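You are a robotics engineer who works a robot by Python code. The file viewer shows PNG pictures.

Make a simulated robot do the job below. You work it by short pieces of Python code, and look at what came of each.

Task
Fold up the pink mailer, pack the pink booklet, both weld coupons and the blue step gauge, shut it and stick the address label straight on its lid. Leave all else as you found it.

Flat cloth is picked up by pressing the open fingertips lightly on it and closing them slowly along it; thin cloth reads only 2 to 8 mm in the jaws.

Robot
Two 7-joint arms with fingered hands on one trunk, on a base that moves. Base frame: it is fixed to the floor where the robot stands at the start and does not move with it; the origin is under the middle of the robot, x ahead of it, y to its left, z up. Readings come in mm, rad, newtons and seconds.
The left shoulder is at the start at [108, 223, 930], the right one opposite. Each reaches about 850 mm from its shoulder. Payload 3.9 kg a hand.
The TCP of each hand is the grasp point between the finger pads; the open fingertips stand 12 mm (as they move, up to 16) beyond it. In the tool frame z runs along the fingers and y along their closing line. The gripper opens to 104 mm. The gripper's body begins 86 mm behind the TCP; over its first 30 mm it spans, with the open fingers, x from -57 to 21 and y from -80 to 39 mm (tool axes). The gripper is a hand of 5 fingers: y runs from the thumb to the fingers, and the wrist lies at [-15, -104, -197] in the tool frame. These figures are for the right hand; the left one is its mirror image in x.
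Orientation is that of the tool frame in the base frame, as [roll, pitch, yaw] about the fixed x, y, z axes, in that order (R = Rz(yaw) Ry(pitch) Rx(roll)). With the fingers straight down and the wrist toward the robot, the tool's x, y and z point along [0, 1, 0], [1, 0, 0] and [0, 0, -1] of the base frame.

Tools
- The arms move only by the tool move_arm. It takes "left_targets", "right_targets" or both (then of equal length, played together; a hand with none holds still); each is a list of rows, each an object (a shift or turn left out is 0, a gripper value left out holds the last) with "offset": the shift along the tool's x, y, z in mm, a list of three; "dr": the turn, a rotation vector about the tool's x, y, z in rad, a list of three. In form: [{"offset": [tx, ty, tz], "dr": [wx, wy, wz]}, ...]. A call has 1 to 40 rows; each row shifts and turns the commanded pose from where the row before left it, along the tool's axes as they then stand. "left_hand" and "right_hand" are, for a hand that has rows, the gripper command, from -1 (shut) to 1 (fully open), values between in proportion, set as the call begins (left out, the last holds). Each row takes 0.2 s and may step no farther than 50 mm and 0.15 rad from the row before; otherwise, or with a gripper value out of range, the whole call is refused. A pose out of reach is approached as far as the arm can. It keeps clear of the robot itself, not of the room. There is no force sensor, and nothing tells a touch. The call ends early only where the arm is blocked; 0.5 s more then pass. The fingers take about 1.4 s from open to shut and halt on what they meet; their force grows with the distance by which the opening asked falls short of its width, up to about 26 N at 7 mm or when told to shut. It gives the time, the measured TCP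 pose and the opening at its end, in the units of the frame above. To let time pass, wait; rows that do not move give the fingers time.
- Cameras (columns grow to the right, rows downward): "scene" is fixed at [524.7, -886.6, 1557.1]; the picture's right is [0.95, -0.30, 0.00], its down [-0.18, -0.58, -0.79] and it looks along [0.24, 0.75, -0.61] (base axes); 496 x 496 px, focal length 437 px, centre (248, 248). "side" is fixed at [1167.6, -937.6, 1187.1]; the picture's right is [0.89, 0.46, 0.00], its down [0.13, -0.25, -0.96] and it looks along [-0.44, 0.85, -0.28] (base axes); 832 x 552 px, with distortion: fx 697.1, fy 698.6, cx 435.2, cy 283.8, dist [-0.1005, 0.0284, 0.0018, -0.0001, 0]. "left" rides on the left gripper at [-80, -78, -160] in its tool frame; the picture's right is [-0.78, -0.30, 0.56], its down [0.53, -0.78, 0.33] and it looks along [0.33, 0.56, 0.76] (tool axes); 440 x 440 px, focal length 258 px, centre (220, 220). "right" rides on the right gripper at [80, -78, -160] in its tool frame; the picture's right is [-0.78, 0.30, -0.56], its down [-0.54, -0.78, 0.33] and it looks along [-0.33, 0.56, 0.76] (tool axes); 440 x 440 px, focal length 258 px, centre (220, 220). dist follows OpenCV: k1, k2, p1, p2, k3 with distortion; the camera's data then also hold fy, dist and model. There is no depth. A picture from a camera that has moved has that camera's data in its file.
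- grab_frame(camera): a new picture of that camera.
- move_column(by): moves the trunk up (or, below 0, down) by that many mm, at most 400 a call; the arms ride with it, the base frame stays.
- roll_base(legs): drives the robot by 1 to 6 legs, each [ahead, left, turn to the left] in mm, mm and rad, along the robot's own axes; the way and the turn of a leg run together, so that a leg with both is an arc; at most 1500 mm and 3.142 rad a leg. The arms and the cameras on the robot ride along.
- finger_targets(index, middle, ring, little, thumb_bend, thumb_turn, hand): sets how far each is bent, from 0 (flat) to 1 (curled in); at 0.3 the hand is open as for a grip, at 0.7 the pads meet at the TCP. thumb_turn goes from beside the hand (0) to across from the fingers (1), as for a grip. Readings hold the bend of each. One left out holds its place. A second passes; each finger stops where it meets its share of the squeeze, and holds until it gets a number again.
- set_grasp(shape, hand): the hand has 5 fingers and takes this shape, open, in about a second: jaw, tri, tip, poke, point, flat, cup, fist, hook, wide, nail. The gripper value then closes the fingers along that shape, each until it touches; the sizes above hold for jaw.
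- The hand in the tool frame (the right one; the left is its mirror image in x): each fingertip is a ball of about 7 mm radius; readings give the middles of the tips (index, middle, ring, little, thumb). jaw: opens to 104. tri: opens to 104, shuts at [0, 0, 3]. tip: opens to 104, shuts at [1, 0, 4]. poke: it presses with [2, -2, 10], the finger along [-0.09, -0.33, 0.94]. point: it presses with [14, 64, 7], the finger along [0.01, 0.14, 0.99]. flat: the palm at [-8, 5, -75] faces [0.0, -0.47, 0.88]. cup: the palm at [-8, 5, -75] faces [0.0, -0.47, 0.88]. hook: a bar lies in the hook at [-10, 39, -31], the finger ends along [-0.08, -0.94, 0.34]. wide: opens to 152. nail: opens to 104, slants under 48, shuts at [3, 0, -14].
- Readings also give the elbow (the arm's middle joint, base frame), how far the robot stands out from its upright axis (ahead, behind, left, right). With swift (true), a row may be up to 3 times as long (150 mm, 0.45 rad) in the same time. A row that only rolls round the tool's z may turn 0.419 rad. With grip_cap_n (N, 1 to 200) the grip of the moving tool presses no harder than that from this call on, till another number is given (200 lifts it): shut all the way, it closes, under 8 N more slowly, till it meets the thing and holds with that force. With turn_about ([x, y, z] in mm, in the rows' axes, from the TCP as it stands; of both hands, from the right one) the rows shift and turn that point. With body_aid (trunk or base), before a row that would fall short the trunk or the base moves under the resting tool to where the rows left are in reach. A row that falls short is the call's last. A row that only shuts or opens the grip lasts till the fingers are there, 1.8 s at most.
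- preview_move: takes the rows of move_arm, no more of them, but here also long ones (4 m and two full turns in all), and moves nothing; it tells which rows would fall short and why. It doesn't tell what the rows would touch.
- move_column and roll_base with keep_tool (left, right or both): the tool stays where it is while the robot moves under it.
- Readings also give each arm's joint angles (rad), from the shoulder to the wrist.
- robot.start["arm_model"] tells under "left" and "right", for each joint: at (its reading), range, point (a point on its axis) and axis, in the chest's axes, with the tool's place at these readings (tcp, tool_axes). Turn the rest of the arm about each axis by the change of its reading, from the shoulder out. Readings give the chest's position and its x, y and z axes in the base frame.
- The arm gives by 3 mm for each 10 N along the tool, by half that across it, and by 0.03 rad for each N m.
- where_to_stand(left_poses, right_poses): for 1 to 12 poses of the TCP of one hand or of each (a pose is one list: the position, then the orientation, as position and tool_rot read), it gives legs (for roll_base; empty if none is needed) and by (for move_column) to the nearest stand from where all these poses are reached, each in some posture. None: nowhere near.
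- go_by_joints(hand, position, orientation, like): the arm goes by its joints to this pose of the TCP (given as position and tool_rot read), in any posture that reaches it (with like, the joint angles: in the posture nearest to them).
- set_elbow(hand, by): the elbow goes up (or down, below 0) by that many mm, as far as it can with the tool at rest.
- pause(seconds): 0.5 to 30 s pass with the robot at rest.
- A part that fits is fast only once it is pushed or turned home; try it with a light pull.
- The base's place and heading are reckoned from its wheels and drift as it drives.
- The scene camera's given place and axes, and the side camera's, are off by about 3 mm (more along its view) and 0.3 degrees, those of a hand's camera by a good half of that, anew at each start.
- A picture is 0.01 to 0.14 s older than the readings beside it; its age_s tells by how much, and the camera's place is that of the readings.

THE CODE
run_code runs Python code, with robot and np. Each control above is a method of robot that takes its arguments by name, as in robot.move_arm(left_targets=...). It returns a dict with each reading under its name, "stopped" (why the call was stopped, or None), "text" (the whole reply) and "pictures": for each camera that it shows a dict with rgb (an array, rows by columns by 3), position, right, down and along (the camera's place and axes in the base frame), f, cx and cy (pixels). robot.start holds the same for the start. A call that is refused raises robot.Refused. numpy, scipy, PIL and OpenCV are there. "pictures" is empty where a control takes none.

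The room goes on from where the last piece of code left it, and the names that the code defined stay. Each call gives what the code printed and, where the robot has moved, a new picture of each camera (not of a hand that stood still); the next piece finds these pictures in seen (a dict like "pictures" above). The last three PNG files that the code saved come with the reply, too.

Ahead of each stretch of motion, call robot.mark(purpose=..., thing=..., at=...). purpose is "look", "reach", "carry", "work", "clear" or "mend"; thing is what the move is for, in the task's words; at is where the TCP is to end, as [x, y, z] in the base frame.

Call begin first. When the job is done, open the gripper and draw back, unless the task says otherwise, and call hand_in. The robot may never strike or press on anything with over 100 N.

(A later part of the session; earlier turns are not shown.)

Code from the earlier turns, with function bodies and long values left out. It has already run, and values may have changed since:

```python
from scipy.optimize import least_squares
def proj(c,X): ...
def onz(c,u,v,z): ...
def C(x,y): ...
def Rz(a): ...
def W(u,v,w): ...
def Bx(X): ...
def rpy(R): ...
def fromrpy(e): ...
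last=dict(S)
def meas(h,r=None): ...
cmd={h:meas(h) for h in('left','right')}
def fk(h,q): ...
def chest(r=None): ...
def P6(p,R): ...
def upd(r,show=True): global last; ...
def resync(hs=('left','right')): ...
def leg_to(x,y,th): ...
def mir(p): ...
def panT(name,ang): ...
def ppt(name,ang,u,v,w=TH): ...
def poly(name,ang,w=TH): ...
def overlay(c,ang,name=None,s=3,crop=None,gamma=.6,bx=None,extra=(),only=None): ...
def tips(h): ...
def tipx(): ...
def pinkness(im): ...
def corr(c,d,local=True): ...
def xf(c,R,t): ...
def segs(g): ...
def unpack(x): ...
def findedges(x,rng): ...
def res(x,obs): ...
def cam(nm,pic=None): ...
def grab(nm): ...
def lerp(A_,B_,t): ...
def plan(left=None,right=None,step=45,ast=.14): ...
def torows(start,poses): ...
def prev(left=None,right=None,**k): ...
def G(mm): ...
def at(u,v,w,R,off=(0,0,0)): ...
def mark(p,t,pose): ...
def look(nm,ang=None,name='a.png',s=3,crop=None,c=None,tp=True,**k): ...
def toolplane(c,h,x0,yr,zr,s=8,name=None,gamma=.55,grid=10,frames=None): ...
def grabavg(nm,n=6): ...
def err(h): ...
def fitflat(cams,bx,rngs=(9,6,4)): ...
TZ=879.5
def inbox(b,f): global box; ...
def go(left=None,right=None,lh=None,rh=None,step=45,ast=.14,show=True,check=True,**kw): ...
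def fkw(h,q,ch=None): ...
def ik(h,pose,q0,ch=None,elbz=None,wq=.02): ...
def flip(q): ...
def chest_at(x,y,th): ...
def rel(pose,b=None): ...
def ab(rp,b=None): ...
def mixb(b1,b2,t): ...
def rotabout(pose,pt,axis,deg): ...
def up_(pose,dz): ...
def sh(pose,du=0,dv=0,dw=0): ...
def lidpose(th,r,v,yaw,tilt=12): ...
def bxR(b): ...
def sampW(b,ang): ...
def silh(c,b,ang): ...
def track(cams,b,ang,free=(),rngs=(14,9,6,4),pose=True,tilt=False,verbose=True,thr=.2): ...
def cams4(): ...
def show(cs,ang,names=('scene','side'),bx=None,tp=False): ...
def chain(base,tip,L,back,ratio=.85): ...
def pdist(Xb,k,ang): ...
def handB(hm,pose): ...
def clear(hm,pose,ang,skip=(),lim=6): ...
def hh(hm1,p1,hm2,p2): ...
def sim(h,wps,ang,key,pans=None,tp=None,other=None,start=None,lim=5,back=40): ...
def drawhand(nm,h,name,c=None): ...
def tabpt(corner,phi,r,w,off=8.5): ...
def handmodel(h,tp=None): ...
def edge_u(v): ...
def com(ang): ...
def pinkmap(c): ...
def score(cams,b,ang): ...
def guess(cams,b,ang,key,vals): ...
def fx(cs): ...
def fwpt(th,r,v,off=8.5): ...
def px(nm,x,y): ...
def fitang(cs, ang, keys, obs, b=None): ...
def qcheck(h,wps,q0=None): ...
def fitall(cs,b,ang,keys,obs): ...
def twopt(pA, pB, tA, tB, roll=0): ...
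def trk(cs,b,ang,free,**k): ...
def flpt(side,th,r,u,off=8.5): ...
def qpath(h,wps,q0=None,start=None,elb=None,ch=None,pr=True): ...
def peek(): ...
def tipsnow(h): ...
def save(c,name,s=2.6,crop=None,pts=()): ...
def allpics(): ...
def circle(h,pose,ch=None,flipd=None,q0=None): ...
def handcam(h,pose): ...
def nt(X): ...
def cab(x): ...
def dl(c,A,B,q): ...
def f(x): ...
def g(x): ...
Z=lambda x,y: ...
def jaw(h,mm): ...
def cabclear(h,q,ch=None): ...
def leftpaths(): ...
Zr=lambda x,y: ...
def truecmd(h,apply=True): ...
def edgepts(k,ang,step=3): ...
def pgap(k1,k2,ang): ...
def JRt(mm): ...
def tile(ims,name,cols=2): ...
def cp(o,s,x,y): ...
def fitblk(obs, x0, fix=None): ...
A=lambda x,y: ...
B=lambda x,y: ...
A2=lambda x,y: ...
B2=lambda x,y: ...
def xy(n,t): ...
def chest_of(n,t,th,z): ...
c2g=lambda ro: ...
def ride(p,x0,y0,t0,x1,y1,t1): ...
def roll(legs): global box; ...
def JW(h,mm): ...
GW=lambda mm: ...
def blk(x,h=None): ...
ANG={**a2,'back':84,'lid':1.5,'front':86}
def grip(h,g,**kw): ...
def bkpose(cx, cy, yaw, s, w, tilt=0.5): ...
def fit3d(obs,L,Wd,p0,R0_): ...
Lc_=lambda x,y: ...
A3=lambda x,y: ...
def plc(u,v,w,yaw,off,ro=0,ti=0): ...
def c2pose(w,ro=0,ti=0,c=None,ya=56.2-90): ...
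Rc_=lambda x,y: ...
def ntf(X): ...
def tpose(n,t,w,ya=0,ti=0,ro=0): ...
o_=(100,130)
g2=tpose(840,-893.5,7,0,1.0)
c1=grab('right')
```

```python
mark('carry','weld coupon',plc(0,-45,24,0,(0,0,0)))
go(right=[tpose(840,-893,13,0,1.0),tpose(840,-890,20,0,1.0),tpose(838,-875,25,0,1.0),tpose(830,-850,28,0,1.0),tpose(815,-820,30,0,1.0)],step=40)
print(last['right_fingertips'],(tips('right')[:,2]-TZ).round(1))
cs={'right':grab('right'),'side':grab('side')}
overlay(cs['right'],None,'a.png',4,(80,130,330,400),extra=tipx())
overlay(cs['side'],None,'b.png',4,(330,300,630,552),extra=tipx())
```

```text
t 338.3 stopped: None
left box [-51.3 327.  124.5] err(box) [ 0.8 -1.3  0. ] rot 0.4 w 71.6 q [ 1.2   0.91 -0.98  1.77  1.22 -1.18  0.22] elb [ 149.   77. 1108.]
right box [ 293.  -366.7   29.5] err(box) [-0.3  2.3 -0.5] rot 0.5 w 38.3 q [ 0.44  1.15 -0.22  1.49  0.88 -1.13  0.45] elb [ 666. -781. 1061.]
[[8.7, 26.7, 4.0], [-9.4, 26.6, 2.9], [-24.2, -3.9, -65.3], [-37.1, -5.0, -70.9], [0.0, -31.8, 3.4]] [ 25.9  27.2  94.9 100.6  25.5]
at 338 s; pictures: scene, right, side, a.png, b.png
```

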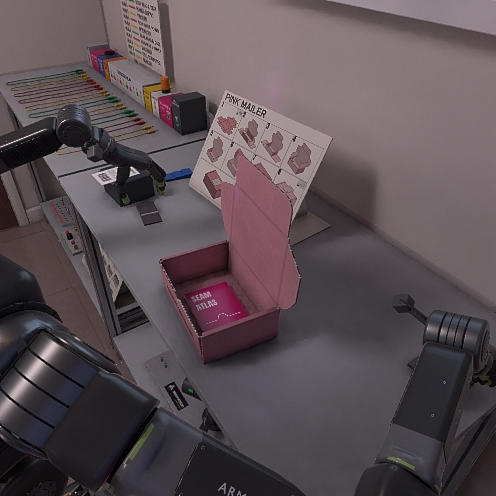

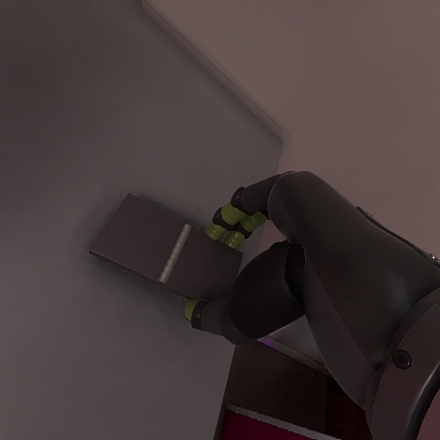

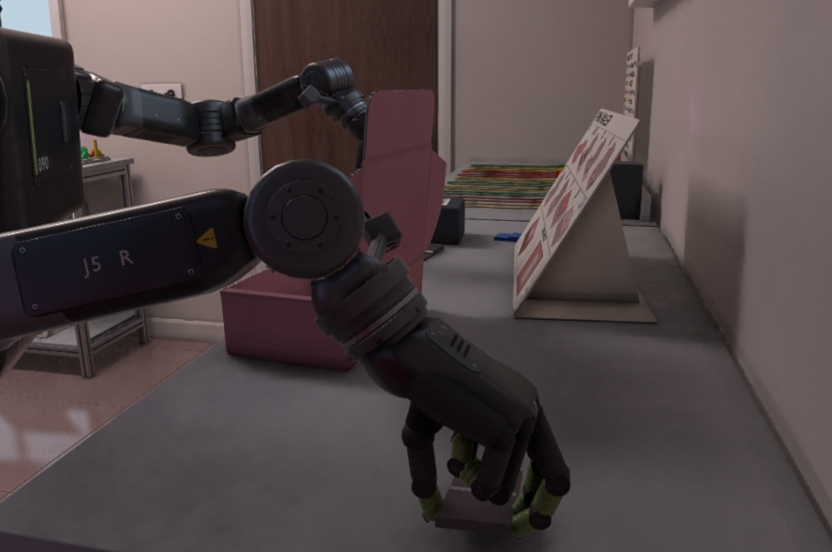

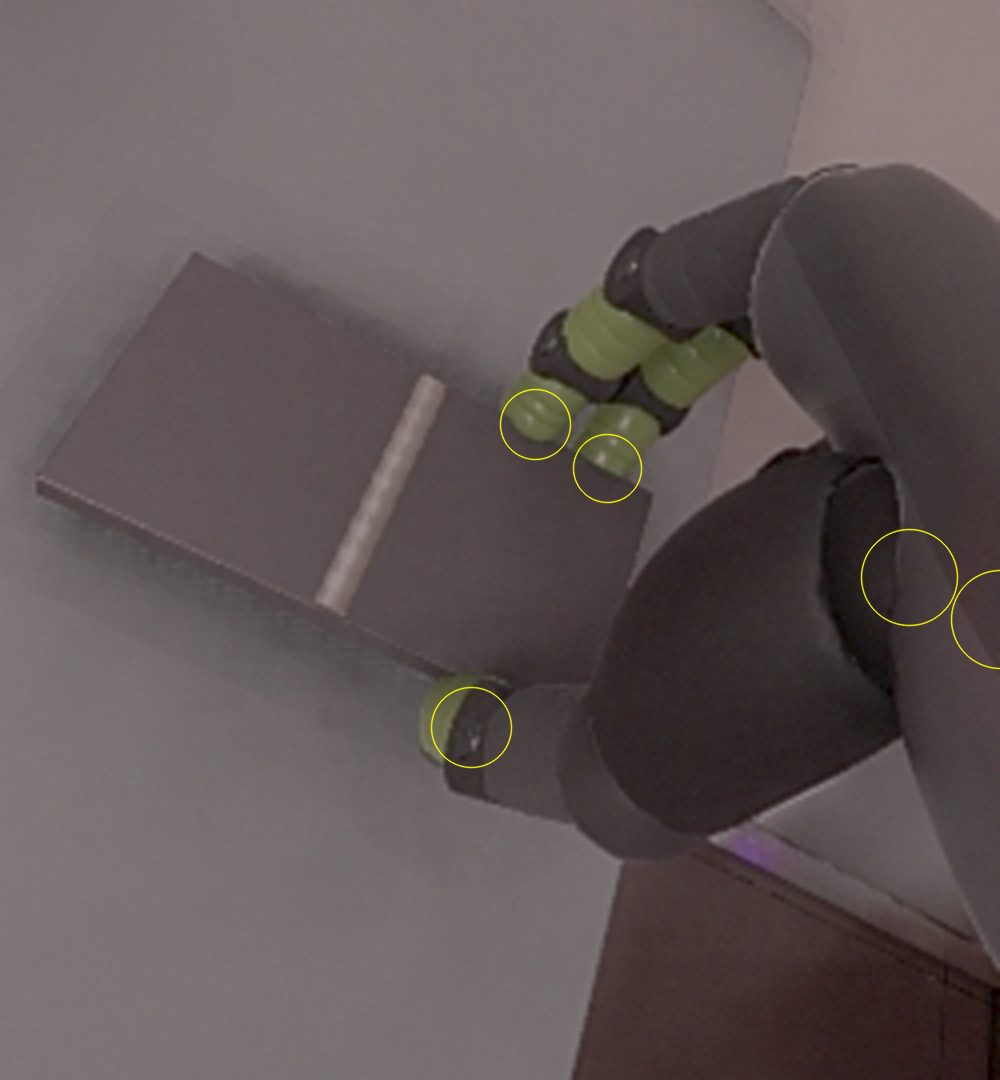

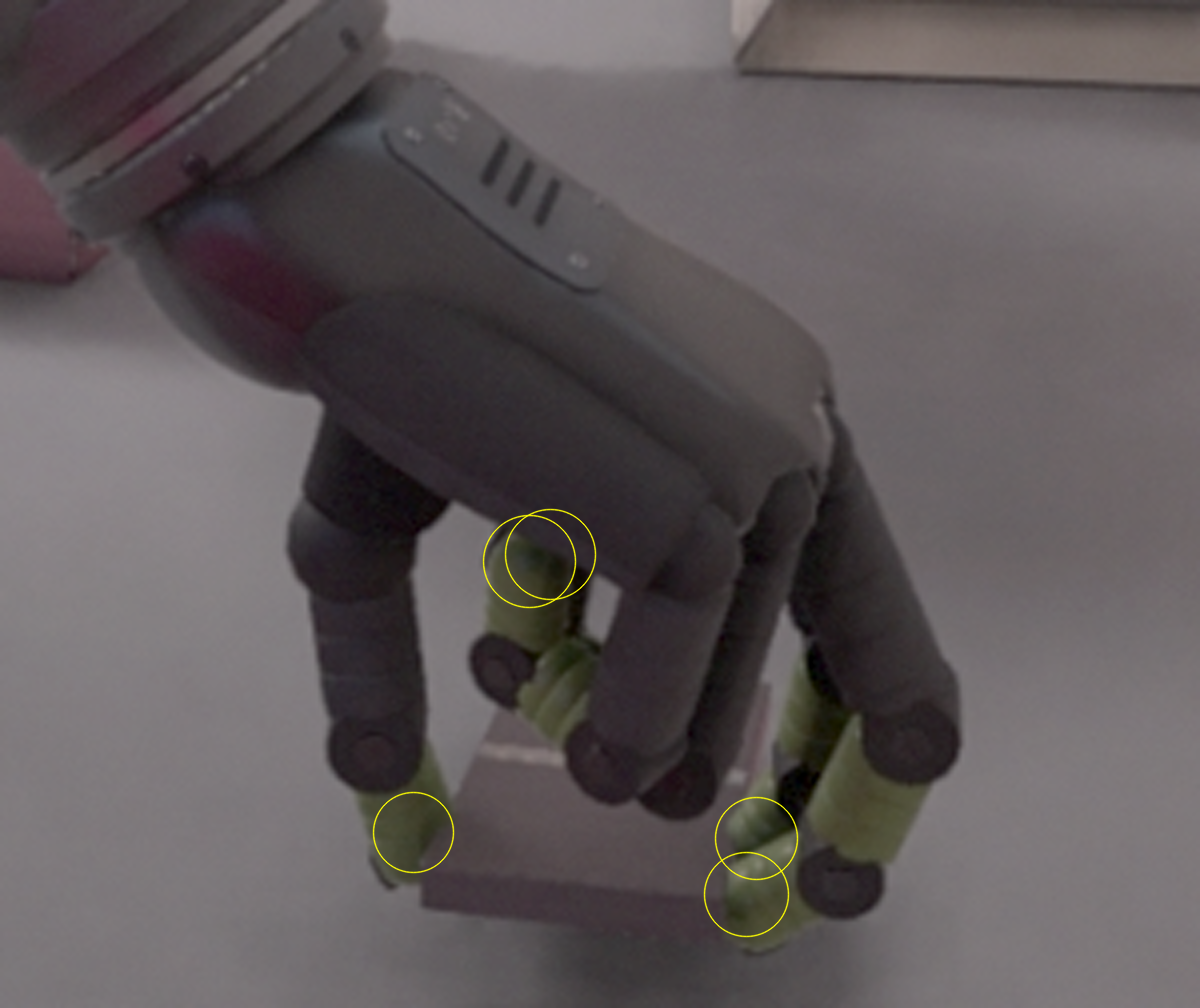

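```python
print(Bx(cmd['right'][0]))
def bp(u,v,w,ya=0,ti=0,ro=0): return plc(u,v,w,ya,(0,0,0),ro,ti)
wpc=[bp(220,-345,60,6,2),bp(120,-315,100,5,4),bp(30,-270,125,4,6),bp(-12,-200,132,3,7),bp(-14,-120,132,2,7),bp(-6,-55,122,1,7),bp(-2,-40,90,0,5),bp(0,-39,55,0,3),bp(0,-39,24,0,1)]
q=None;cur=None
for w in wpc:
    q,_=qpath('right',[w],q0=q,start=cur); cur=w; print('   cab',cabclear('right',q))
prev(right=wpc);
print(ANG)
```

```text
[ 293.35021468 -368.97244973   30.00024514]
0 [ 0.18  1.47 -0.22  1.86  0.96 -1.05  0.87] elb [ 645. -835. 1146.] j4 0.65 e0
   cab (205, 127)
0 [-0.17  1.16  0.41  2.29  0.79 -1.53  0.87] elb [ 606. -838. 1054.] j4 0.22 e0
   cab (114, 63)
0 [-0.21  1.51  0.38  2.51  0.99 -1.55  1.33] elb [ 638. -843. 1161.] j4 0.00 e25
   cab (221, 134)
0 [-0.34  2.57  0.32  2.51  1.25 -0.98  2.1 ] elb [ 624. -657. 1432.] j4 0.00 e41
   cab (394, 456)
0 [-0.72  2.57  0.8   2.51  1.17 -1.39  2.34] elb [ 686. -599. 1376.] j4 0.00 e31
   cab (431, 458)
0 [-1.15  2.57  1.2   2.34  1.09 -1.71  2.24] elb [ 733. -557. 1281.] j2 0.00 e3
   cab (414, 435)
0 [-1.15  2.57  1.1   2.3   1.05 -1.56  2.26] elb [ 734. -558. 1279.] j1 0.00 e15
   cab (412, 434)
0 [-1.15  2.57  0.98  2.28  1.   -1.43  2.29] elb [ 735. -558. 1277.] j1 0.00 e22
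   cab (409, 432)
0 [-1.15  2.57  0.89  2.26  0.96 -1.31  2.31] elb [ 735. -559. 1275.] j1 0.00 e30
   cab (405, 431)
17 rows: right hand would fall short: row 7, 8, 9, 10 (row 7: joint 4 at its end (1 is at the shoulder); short by 6.0 mm and 0.0 rad; another posture of the arm reaches the last pose; with body_aid the robot looks for a place from which the rows are in reach)
right fingertips at the last pose, as now bent (base frame): [[693.0, -271.0, 899.0], [696.0, -289.0, 900.0], [666.0, -310.0, 968.0], [667.0, -322.0, 973.0], [636.0, -290.0, 898.0]]
{'back': 84, 'wingR': np.float64(11.903639436697283), 'lid': 1.5, 'front': 86, 'btR': 90, 'outR': 90, 'tuck': np.float64(-0.07423406881025937), 'ftR': 90, 'ftL': 90, 'btL': 90, 'outL': 90, 'rimL': 90, 'inL': 90, 'wingL': np.float64(0.019754893806071205), 'inR': 90, 'rimR': 90}
at 338 s; pictures: scene, side
```

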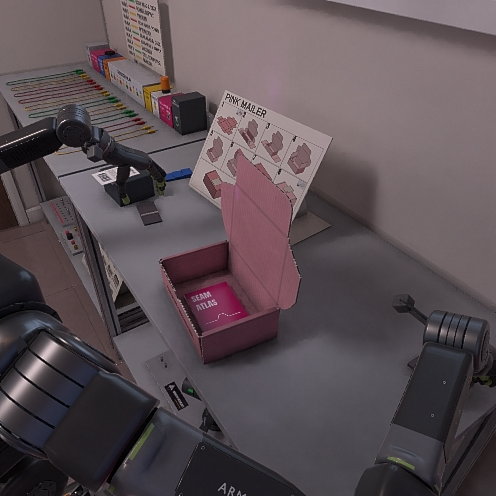

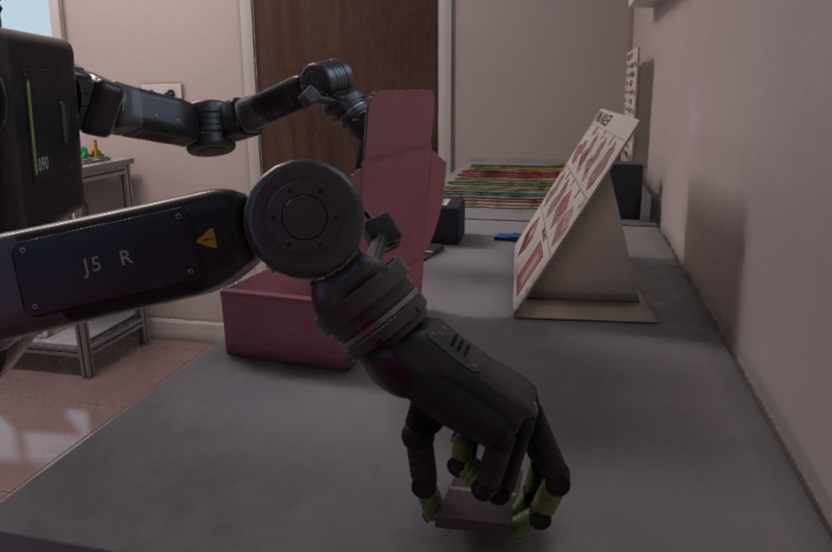

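```python
wr_=[tpose(775,-765,45,10,1),tpose(720,-700,62,22,2)]
wl_=[tpose(470,-60,132,5,4),tpose(385,-31,135,19.5,4)]
qpath('right',wr_); qpath('left',wl_)
go(right=wr_,left=wl_,step=40)
print(last['right_fingertips'])
c1=grab('right')
overlay(c1,None,'a.png',4,(80,130,330,400),extra=tipx())
```

```text
0 [ 0.37  1.21 -0.22  1.7   0.97 -1.14  0.45] elb [ 658. -799. 1074.] j4 0.81 e0
1 [ 0.3   1.28 -0.21  1.95  1.03 -1.12  0.48] elb [ 652. -812. 1089.] j4 0.57 e0
0 [ 1.14  1.19 -0.95  2.07  1.16 -1.18  0.54] elb [  59.   66. 1131.] j4 0.44 e0
1 [ 1.1   1.51 -0.96  2.29  1.12 -1.14  0.81] elb [ -27.   33. 1173.] j4 0.22 e0
t 340.9 stopped: None
left box [-228.8  361.3  134.4] err(box) [ 0.8 -0.4 -0.6] rot 0.2 w 71.6 q [ 1.02  1.5  -0.87  2.3   1.11 -1.16  0.82] elb [ -28.   36. 1172.]
right box [ 183.7 -261.    61.4] err(box) [-0.8  0.4 -0.6] rot 0.3 w 38.3 q [ 0.27  1.28 -0.18  1.96  1.03 -1.12  0.47] elb [ 649. -813. 1088.]
[[8.7, 26.7, 4.0], [-9.4, 26.6, 2.9], [-24.2, -3.9, -65.3], [-37.1, -5.0, -70.9], [0.0, -31.8, 3.4]]
at 341 s; pictures: scene, right, left, side, a.png
```

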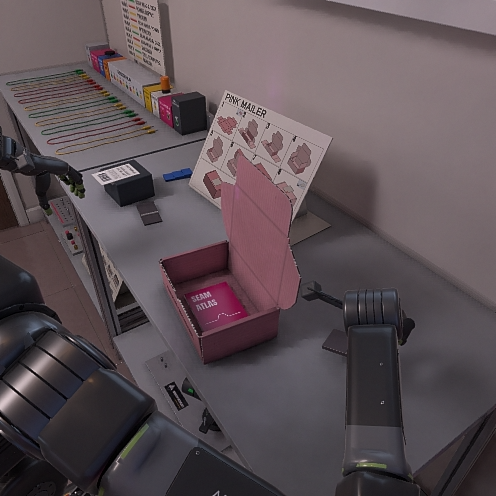

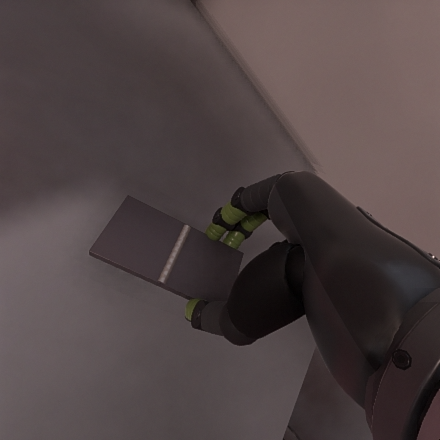

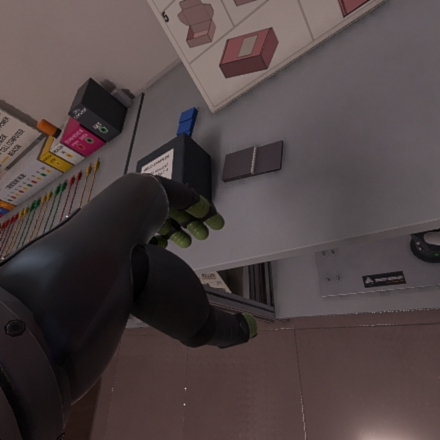

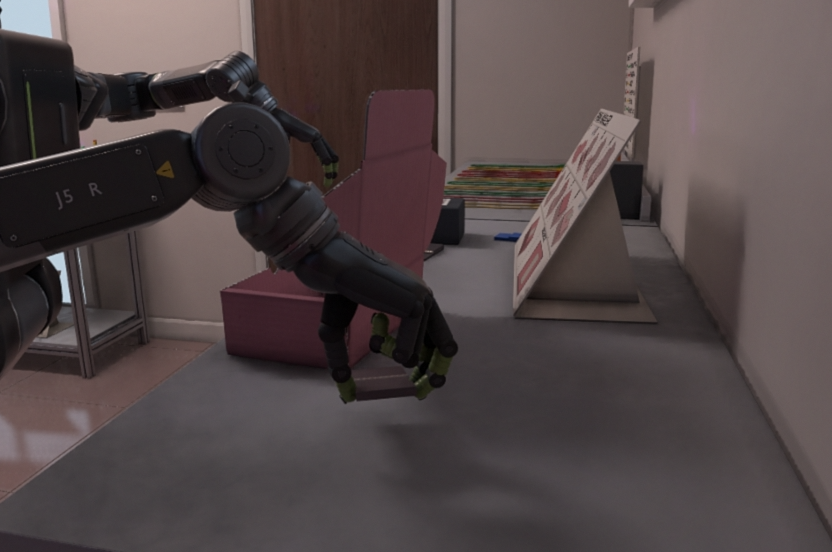

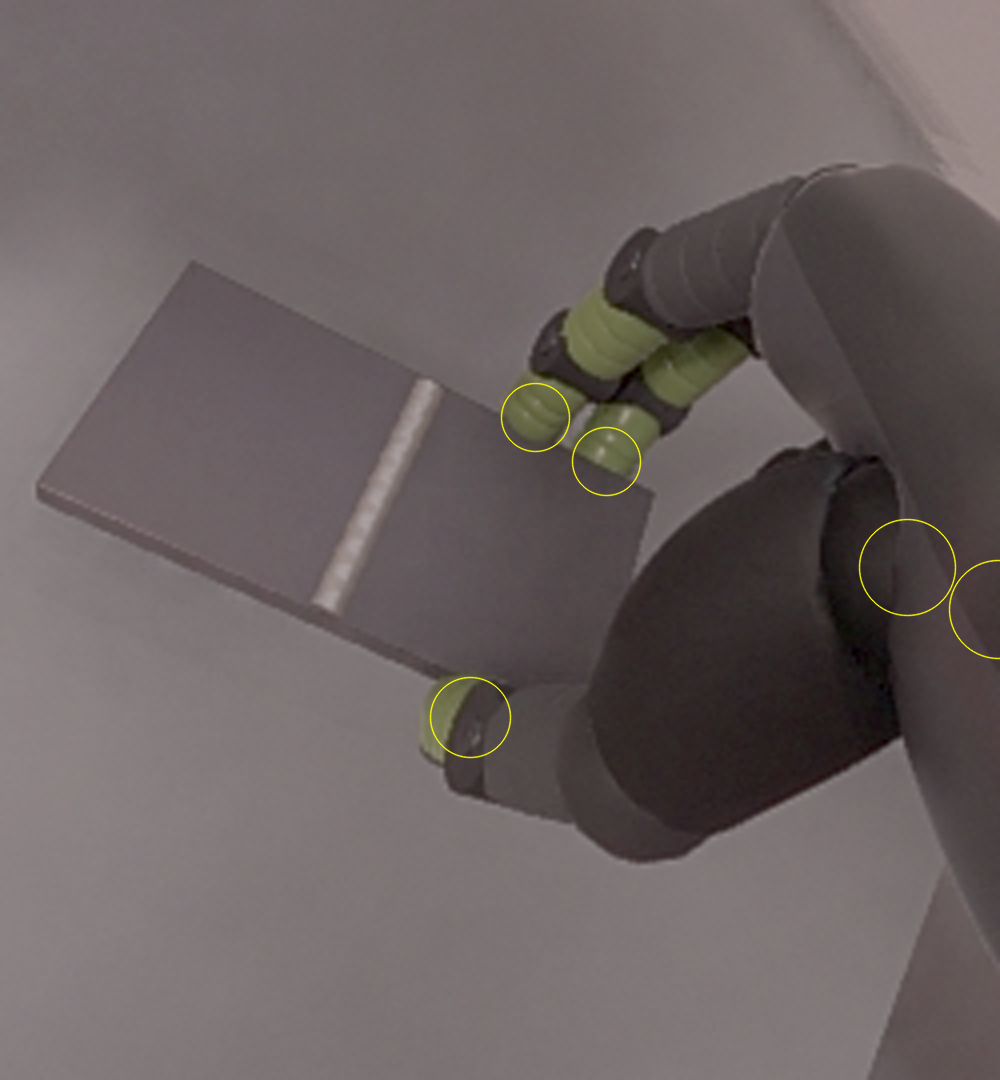

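```python
cL_a=grab('left'); cS_a=grab('scene'); cD_a=grab('side')
X_=xy(138,-300); lg=leg_to(X_[0],X_[1],np.radians(9.0)); print(lg)
mv=roll([lg])
for h in('left','right'): print(h,ntf(cmd[h][0]),Bx(cmd[h][0]).round(1),err(h).round(1),last[h+'_width'])
cs=cams4()
show(cs,ANG,('right','side','left'),tp=True)
```

```text
[24.9098264105273, 188.71239829336673, -0.5179203673205104]
left true cmd - mine [-4.3  5.6 -1.5]
right true cmd - mine [-1.5  6.8 -0.3]
stopped None base [220.3, -256.2, 0.154] [ 141. -307.] t 343.2
left [578.6 -26.7] [-38.  389.6 133.5] [0.3 1.5 0.3] 71.6
right [ 539.  -772.8] [  13.7 -355.8   61.7] [ 0.3  1.3 -0.4] 37.7
at 343 s; pictures: scene, right, left, side, a.png, b.png, c.png
```

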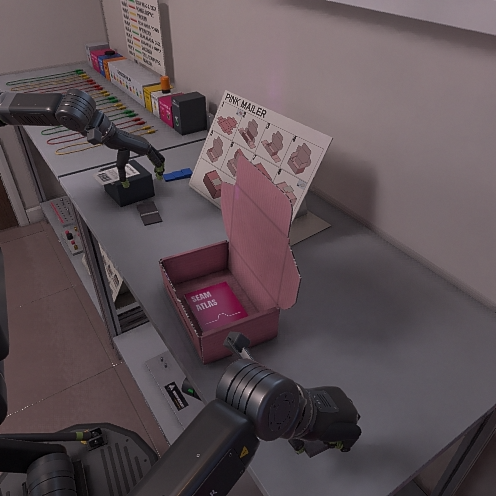

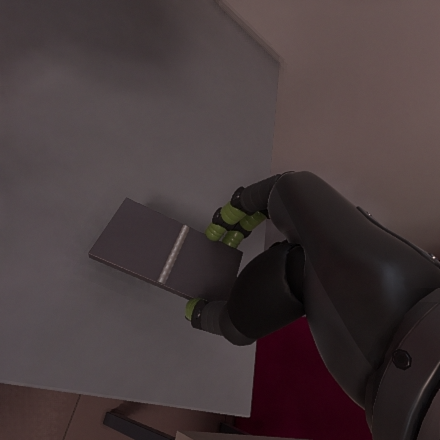

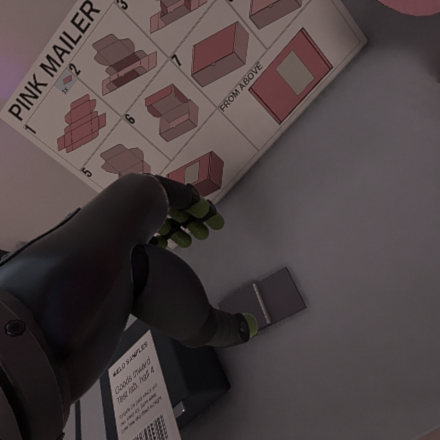

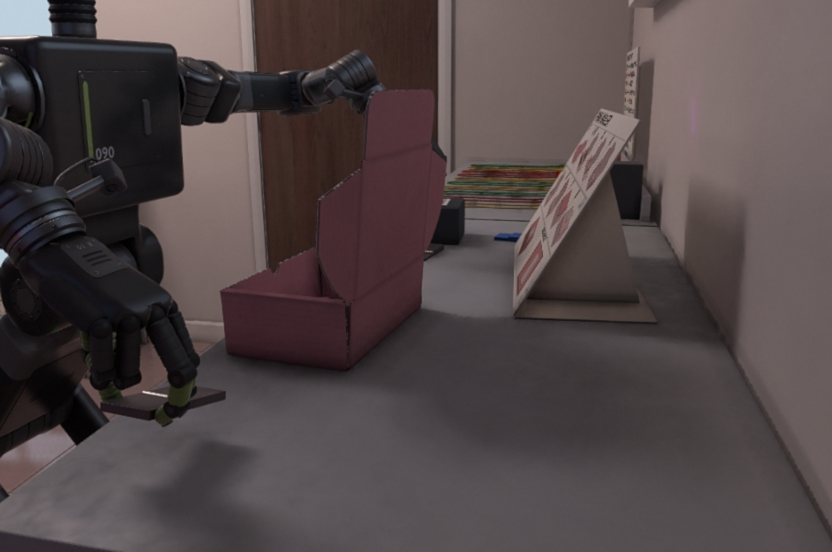

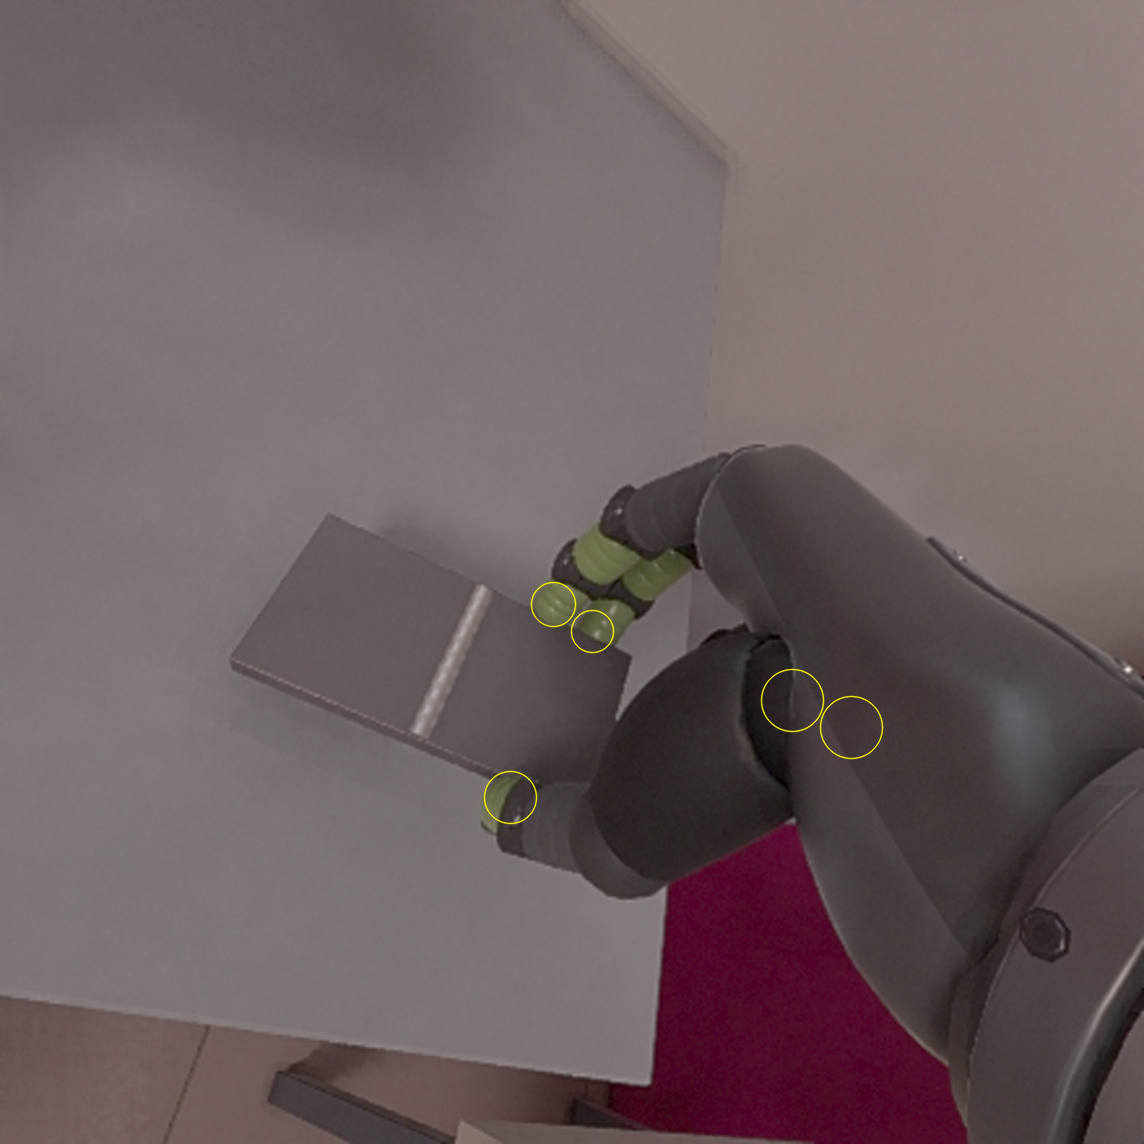

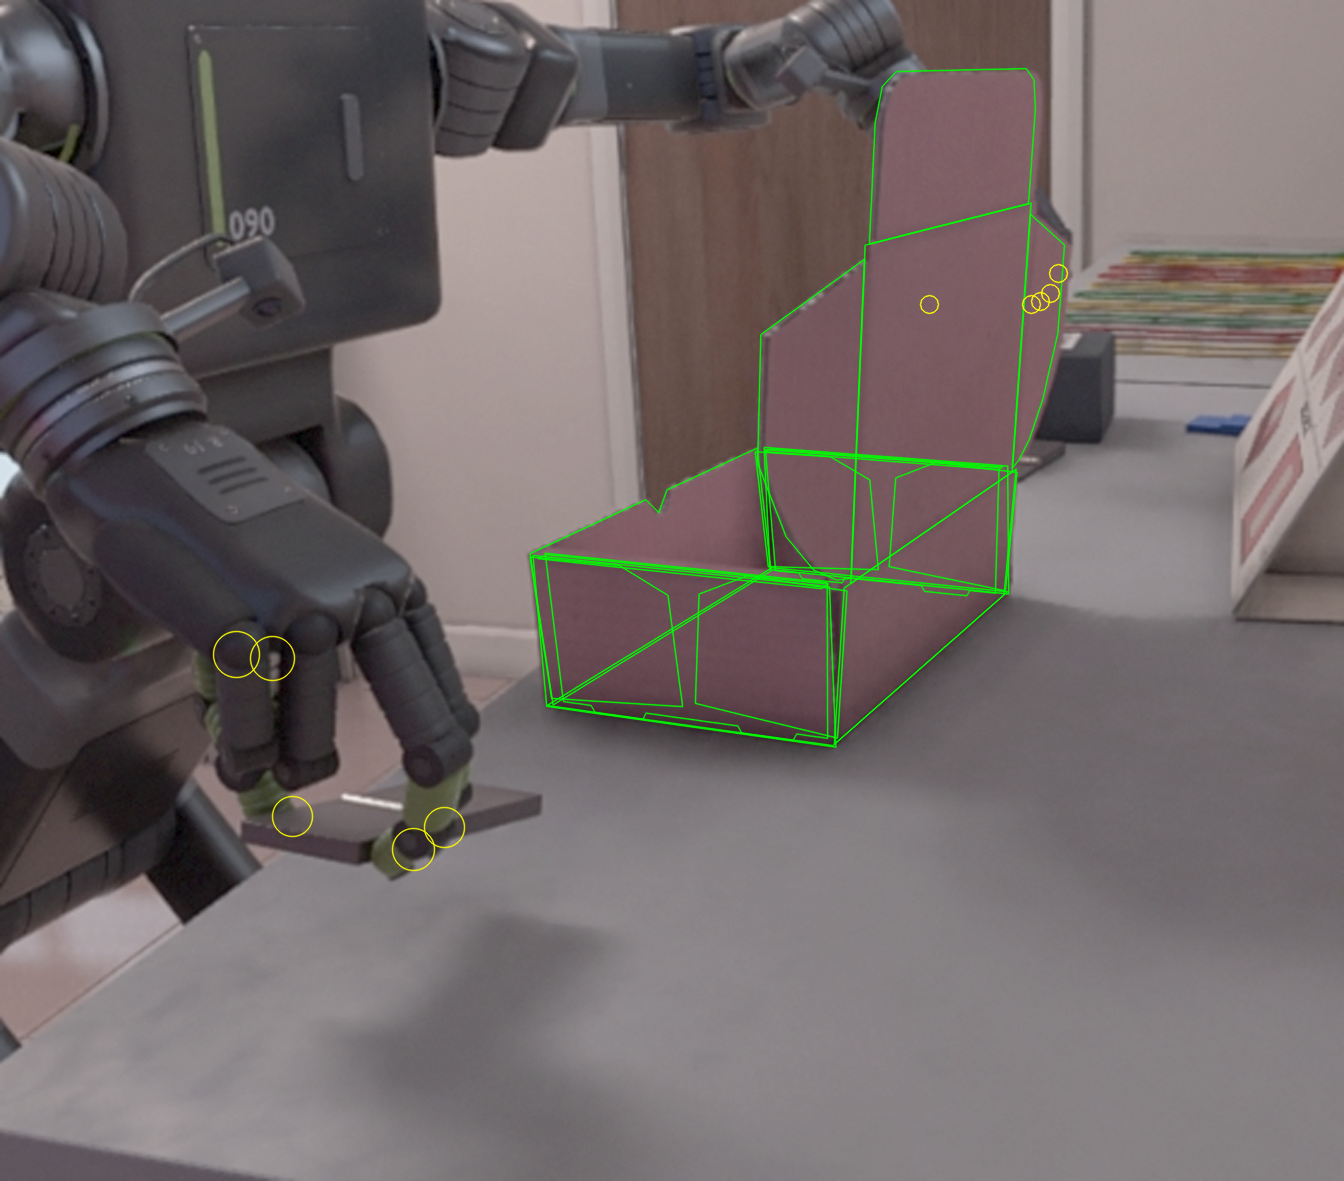

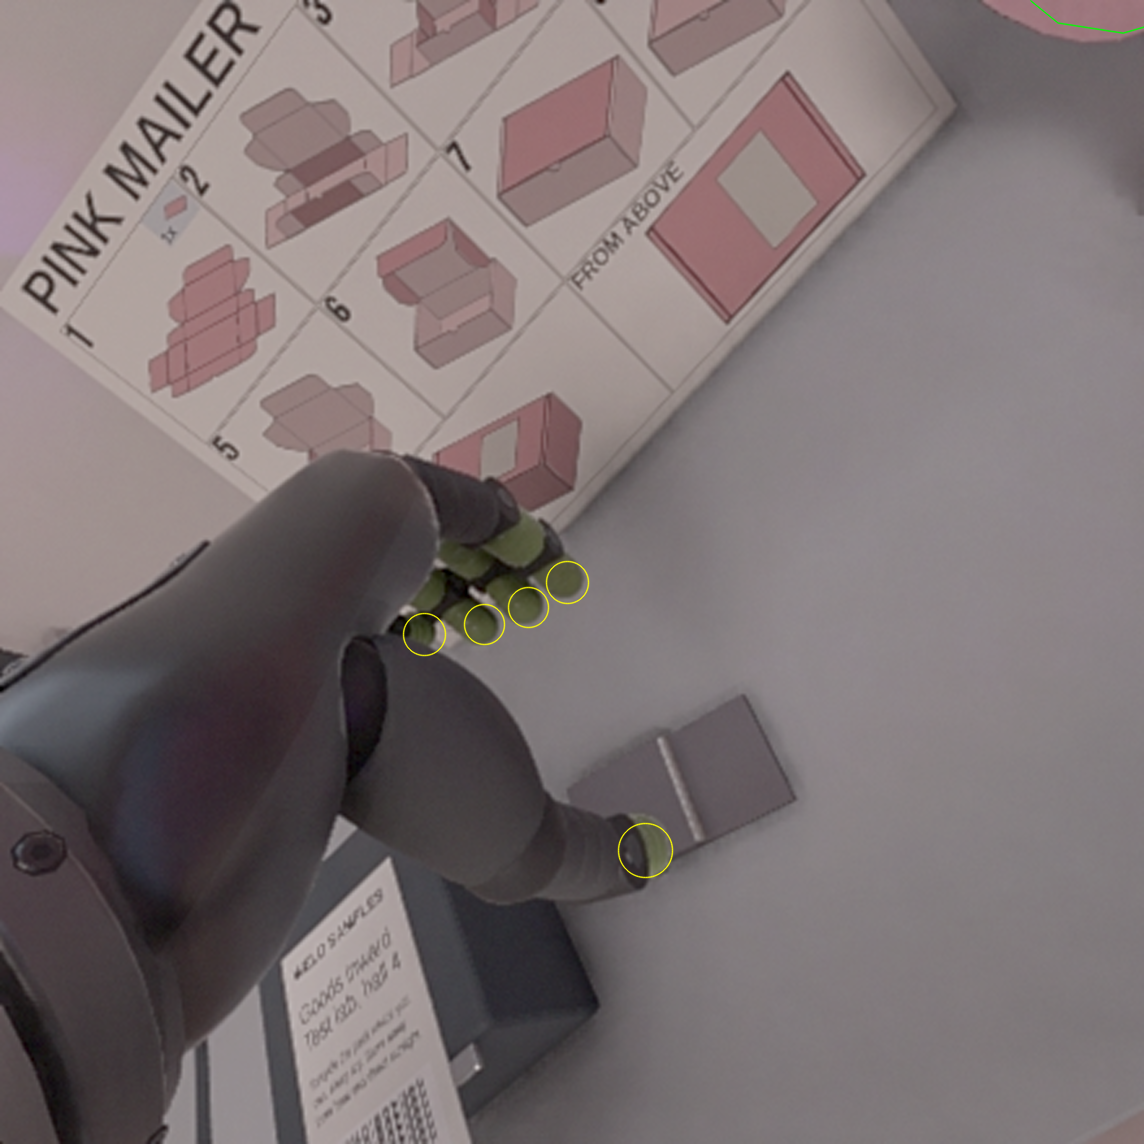

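```python
cr=cs['right']; cl=cs['left']
f26=lambda x,y:cp((0,0),2.6,x,y)
for uv in [(728,165),(708,440),(667,890),(651,1085),(300,1037),(2,996)]:
    print('edge',ntf(onz(cr,*f26(*uv),TZ+1.5)))
overlay(cL_a,None,'a.png',9,(205,115,315,205),gamma=.55)
overlay(cl,None,'b.png',9,(205,250,315,345),gamma=.55)
overlay(cs['scene'],None,'c.png',12,(110,180,190,245),gamma=.55)
```

```text
edge [1062.5 -867.7]
edge [ 752.2 -873.4]
edge [ 508.7 -873.5]
edge [ 446.9 -874.3]
edge [ 445.5 -750.6]
edge [ 444.8 -682.2]
at 343 s; pictures: a.png, b.png, c.png
```

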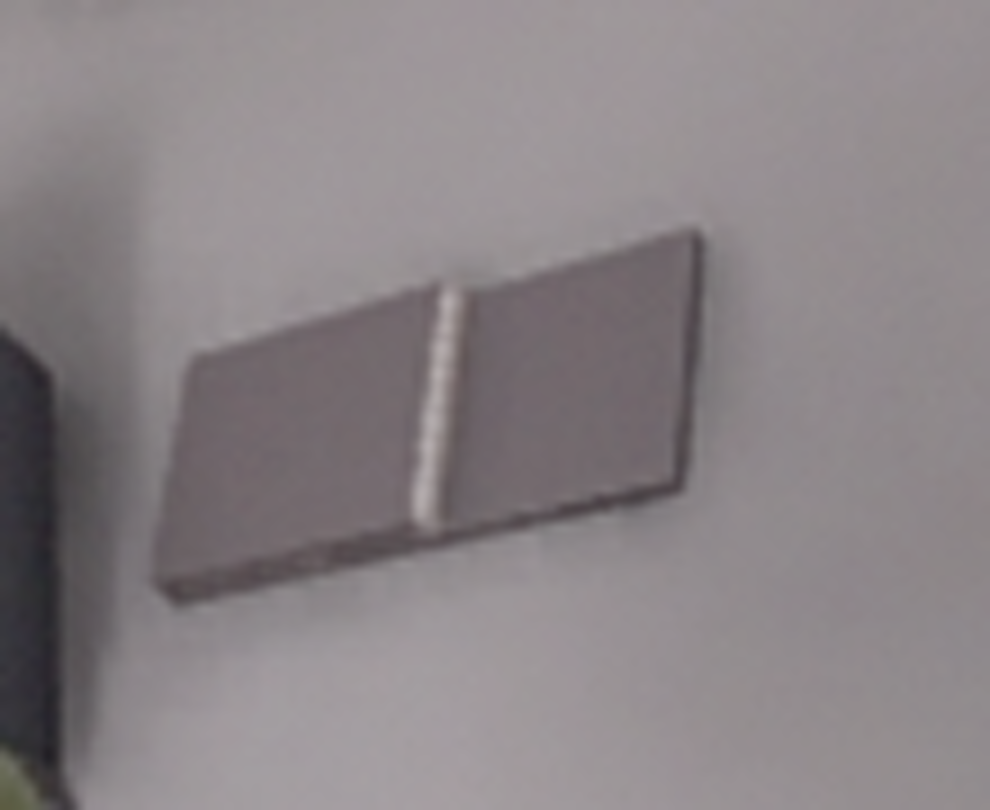

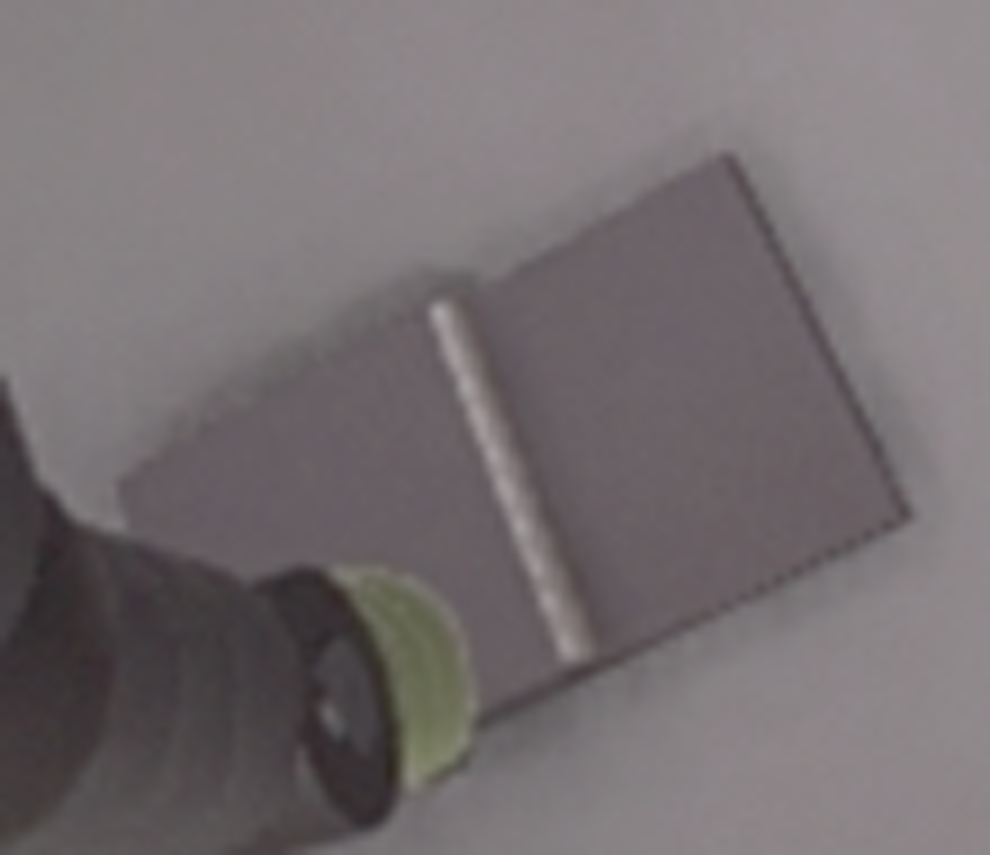

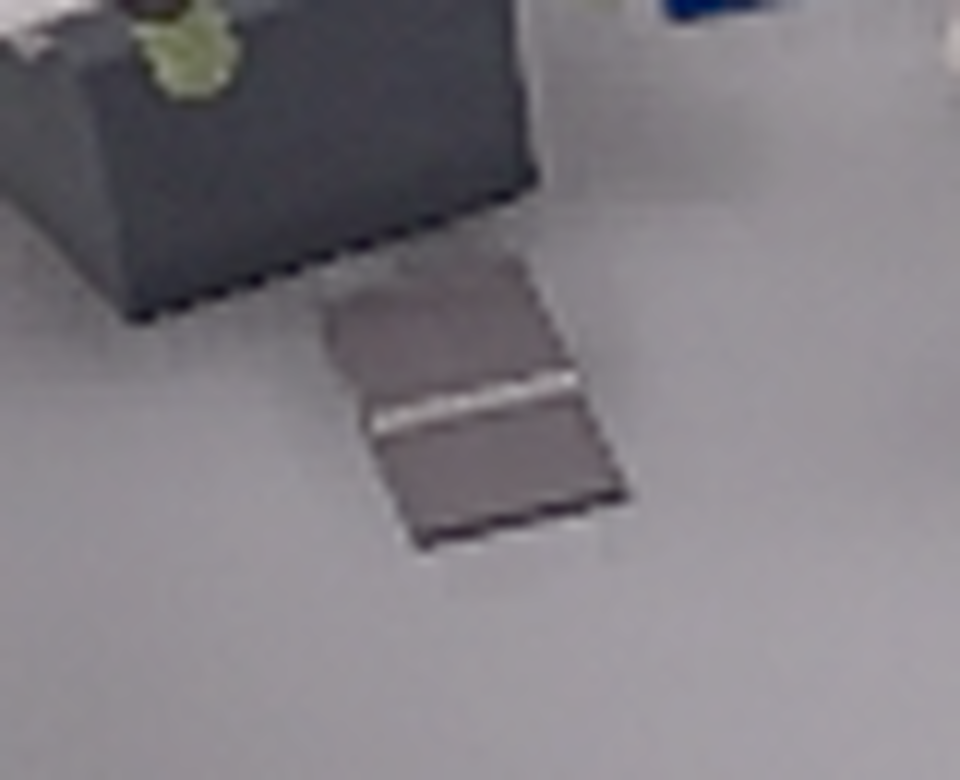

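```python
A_=lambda x,y:cp((205,115),9,x,y); B_=lambda x,y:cp((205,250),9,x,y); S_=lambda x,y:cp((110,180),12,x,y)
sc=cs['scene']
print('before'); 
for uv,z in [((705,237),0),((685,490),0),((178,606),0),((152,580),8),((192,358),8),((694,230),4),((672,478),4)]: print(ntf(onz(cL_a,*A_(*uv),TZ+z)))
print('after')
for uv,z in [((734,154),0),((913,516),0),((117,487),8),((724,152),4),((903,512),4),((441,305),8),((573,658),8)]: print(ntf(onz(cl,*B_(*uv),TZ+z)))
print('scene')
for uv,z in [((633,498),0),((420,552),0),((322,303),8),((518,255),8)]: print(ntf(onz(sc,*S_(*uv),TZ+z)))
# fingertips
print(proj(sc,tips('left')[4]),S_(190,50))
print(proj(cs['side'],tips('right')[[0,1,4]]))
overlay(cs['side'],None,'a.png',7,(80,340,240,440),extra=tipx())
overlay(sc,None,'b.png',9,(280,400,380,470),extra=tipx())
overlay(sc,None,'c.png',10,(100,140,190,210),extra=tipx())
```

```text
before
[614.1 -45.4]
[564.5 -37. ]
[581.6  61.3]
[582.7  61.6]
[631.3  53.2]
[612.6 -45. ]
[564.5 -36.6]
after
[613. -41.]
[563.1 -32.7]
[628.2  58.9]
[612.2 -40.7]
[562.9 -32.8]
[618.5   2.5]
[570.9  10.9]
scene
[613.9 -47.2]
[564.8 -40.8]
[582.5  57.2]
[630.3  51.9]
[123.53990334 183.10185508] [125.375      183.70833333]
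[[184.70777939 404.24797591]
 [171.57687692 413.10975811]
 [121.27629631 399.58889317]]
at 343 s; pictures: a.png, b.png, c.png
```

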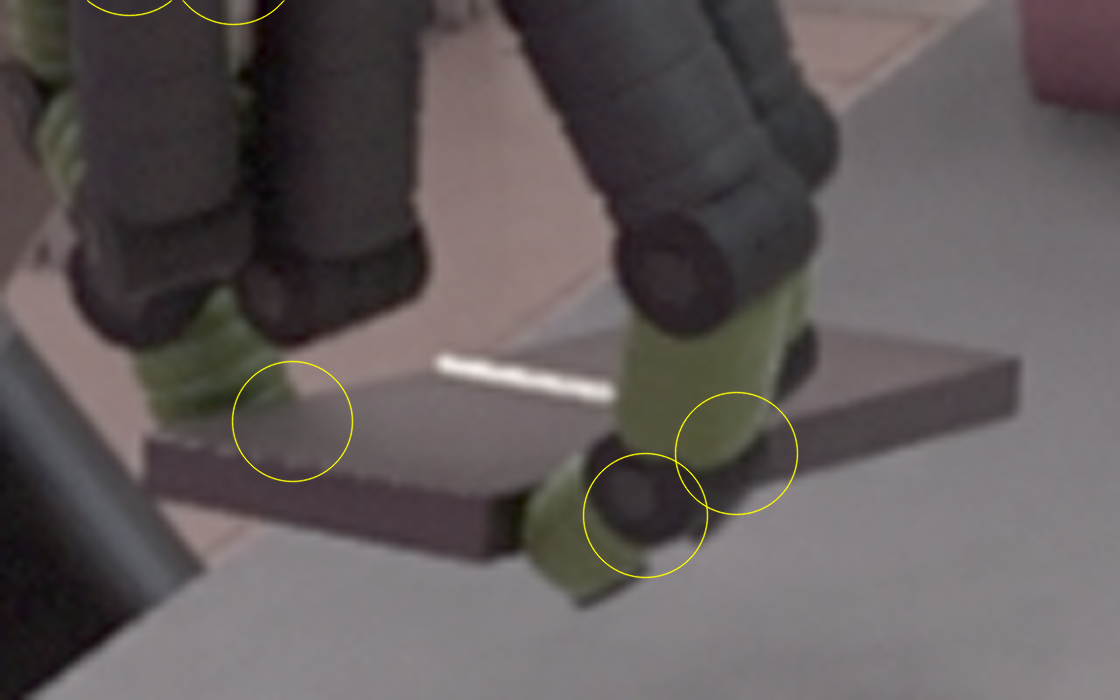

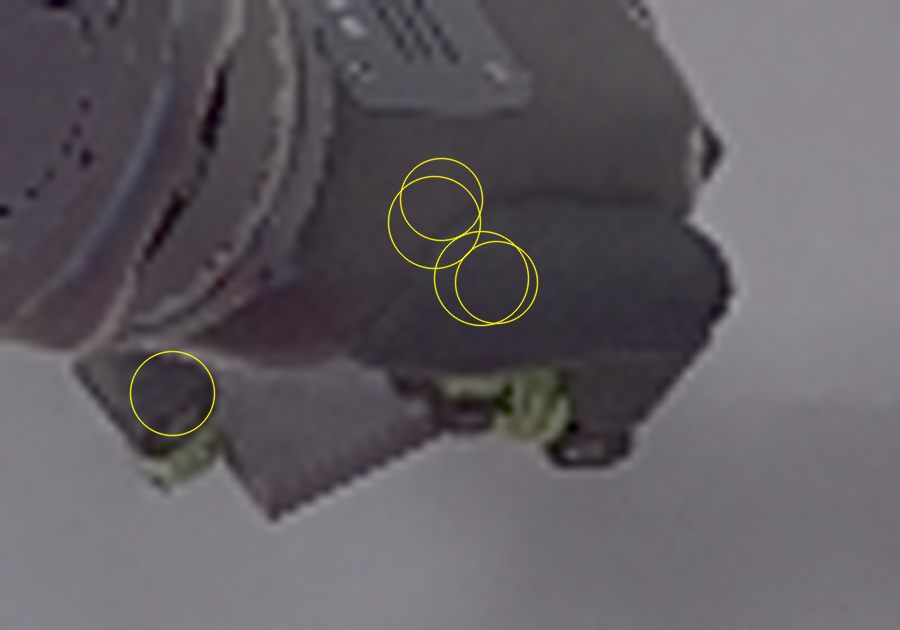

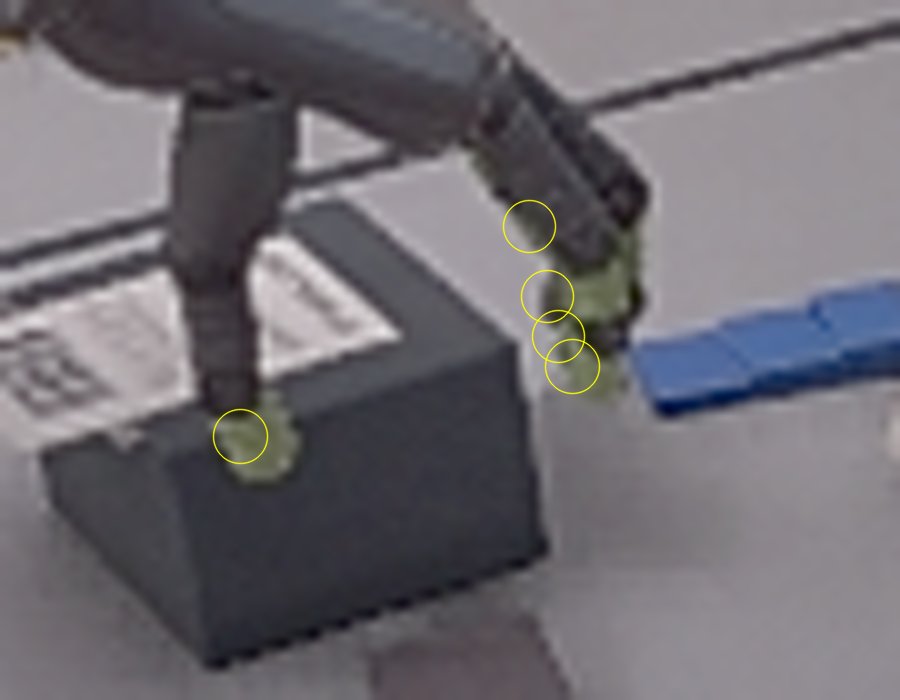

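```python
sd=cs['side']; TR=tips('right'); TL=tips('left')
pc=np.array([*xy(570,-400),0])
def Tw(x,P): return (np.asarray(P,float)-pc)@Rz(x[2]).T+pc+[x[0],x[1],0]      # old world -> reading
def Ti(x,P): return (np.asarray(P,float)-pc-[x[0],x[1],0])@Rz(x[2])+pc
pa=[onz(sc,*S_(633,498),TZ),onz(sc,*S_(420,552),TZ),onz(sc,*S_(518,255),TZ+8)]
pb=[onz(cl,*B_(734,154),TZ),onz(cl,*B_(913,516),TZ),onz(cl,*B_(117,487),TZ+8)]
ob=[(sd,TR[1],cp((80,340),7,582,535),1),(sd,TR[4],cp((80,340),7,222,410),.5),(sc,TR[4],cp((280,400),9,172,437),1),(sc,TL[4],cp((100,140),10,262,446),1),(sc,TL[0],cp((100,140),10,596,372),1)]
def f(x):
    r=[(Tw(x,a)-b)[:2]*.7 for a,b in zip(pa,pb)]
    for c,P,uv,w in ob:
        z=(P-c['position'])@np.array(c['along']); r.append((proj(c,Ti(x,P))-uv)*z/c['f']*w*.6)
    return np.concatenate(r)
s=least_squares(f,[0,0,0],x_scale=[1,1,.002]); print(s.x,np.degrees(s.x[2]),s.fun.round(1)); dx=s.x
print('edge after',[ntf(Tw(dx,[*xy(n,-874.6),0])) for n in(450,840)])
```

```text
[-0.84099927  6.86068399  0.00839402] 0.48094170221906835 [-0.8  0.5  0.1 -1.  -0.5  0.1 -0.3  0.2  0.3  1.   0.3  0.1 -0.7 -0.3
 -0.9  0.4]
edge after [array([ 455.1, -868.8]), array([ 845.1, -865.5])]
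at 343 s; pictures: none, as the robot has not moved
```

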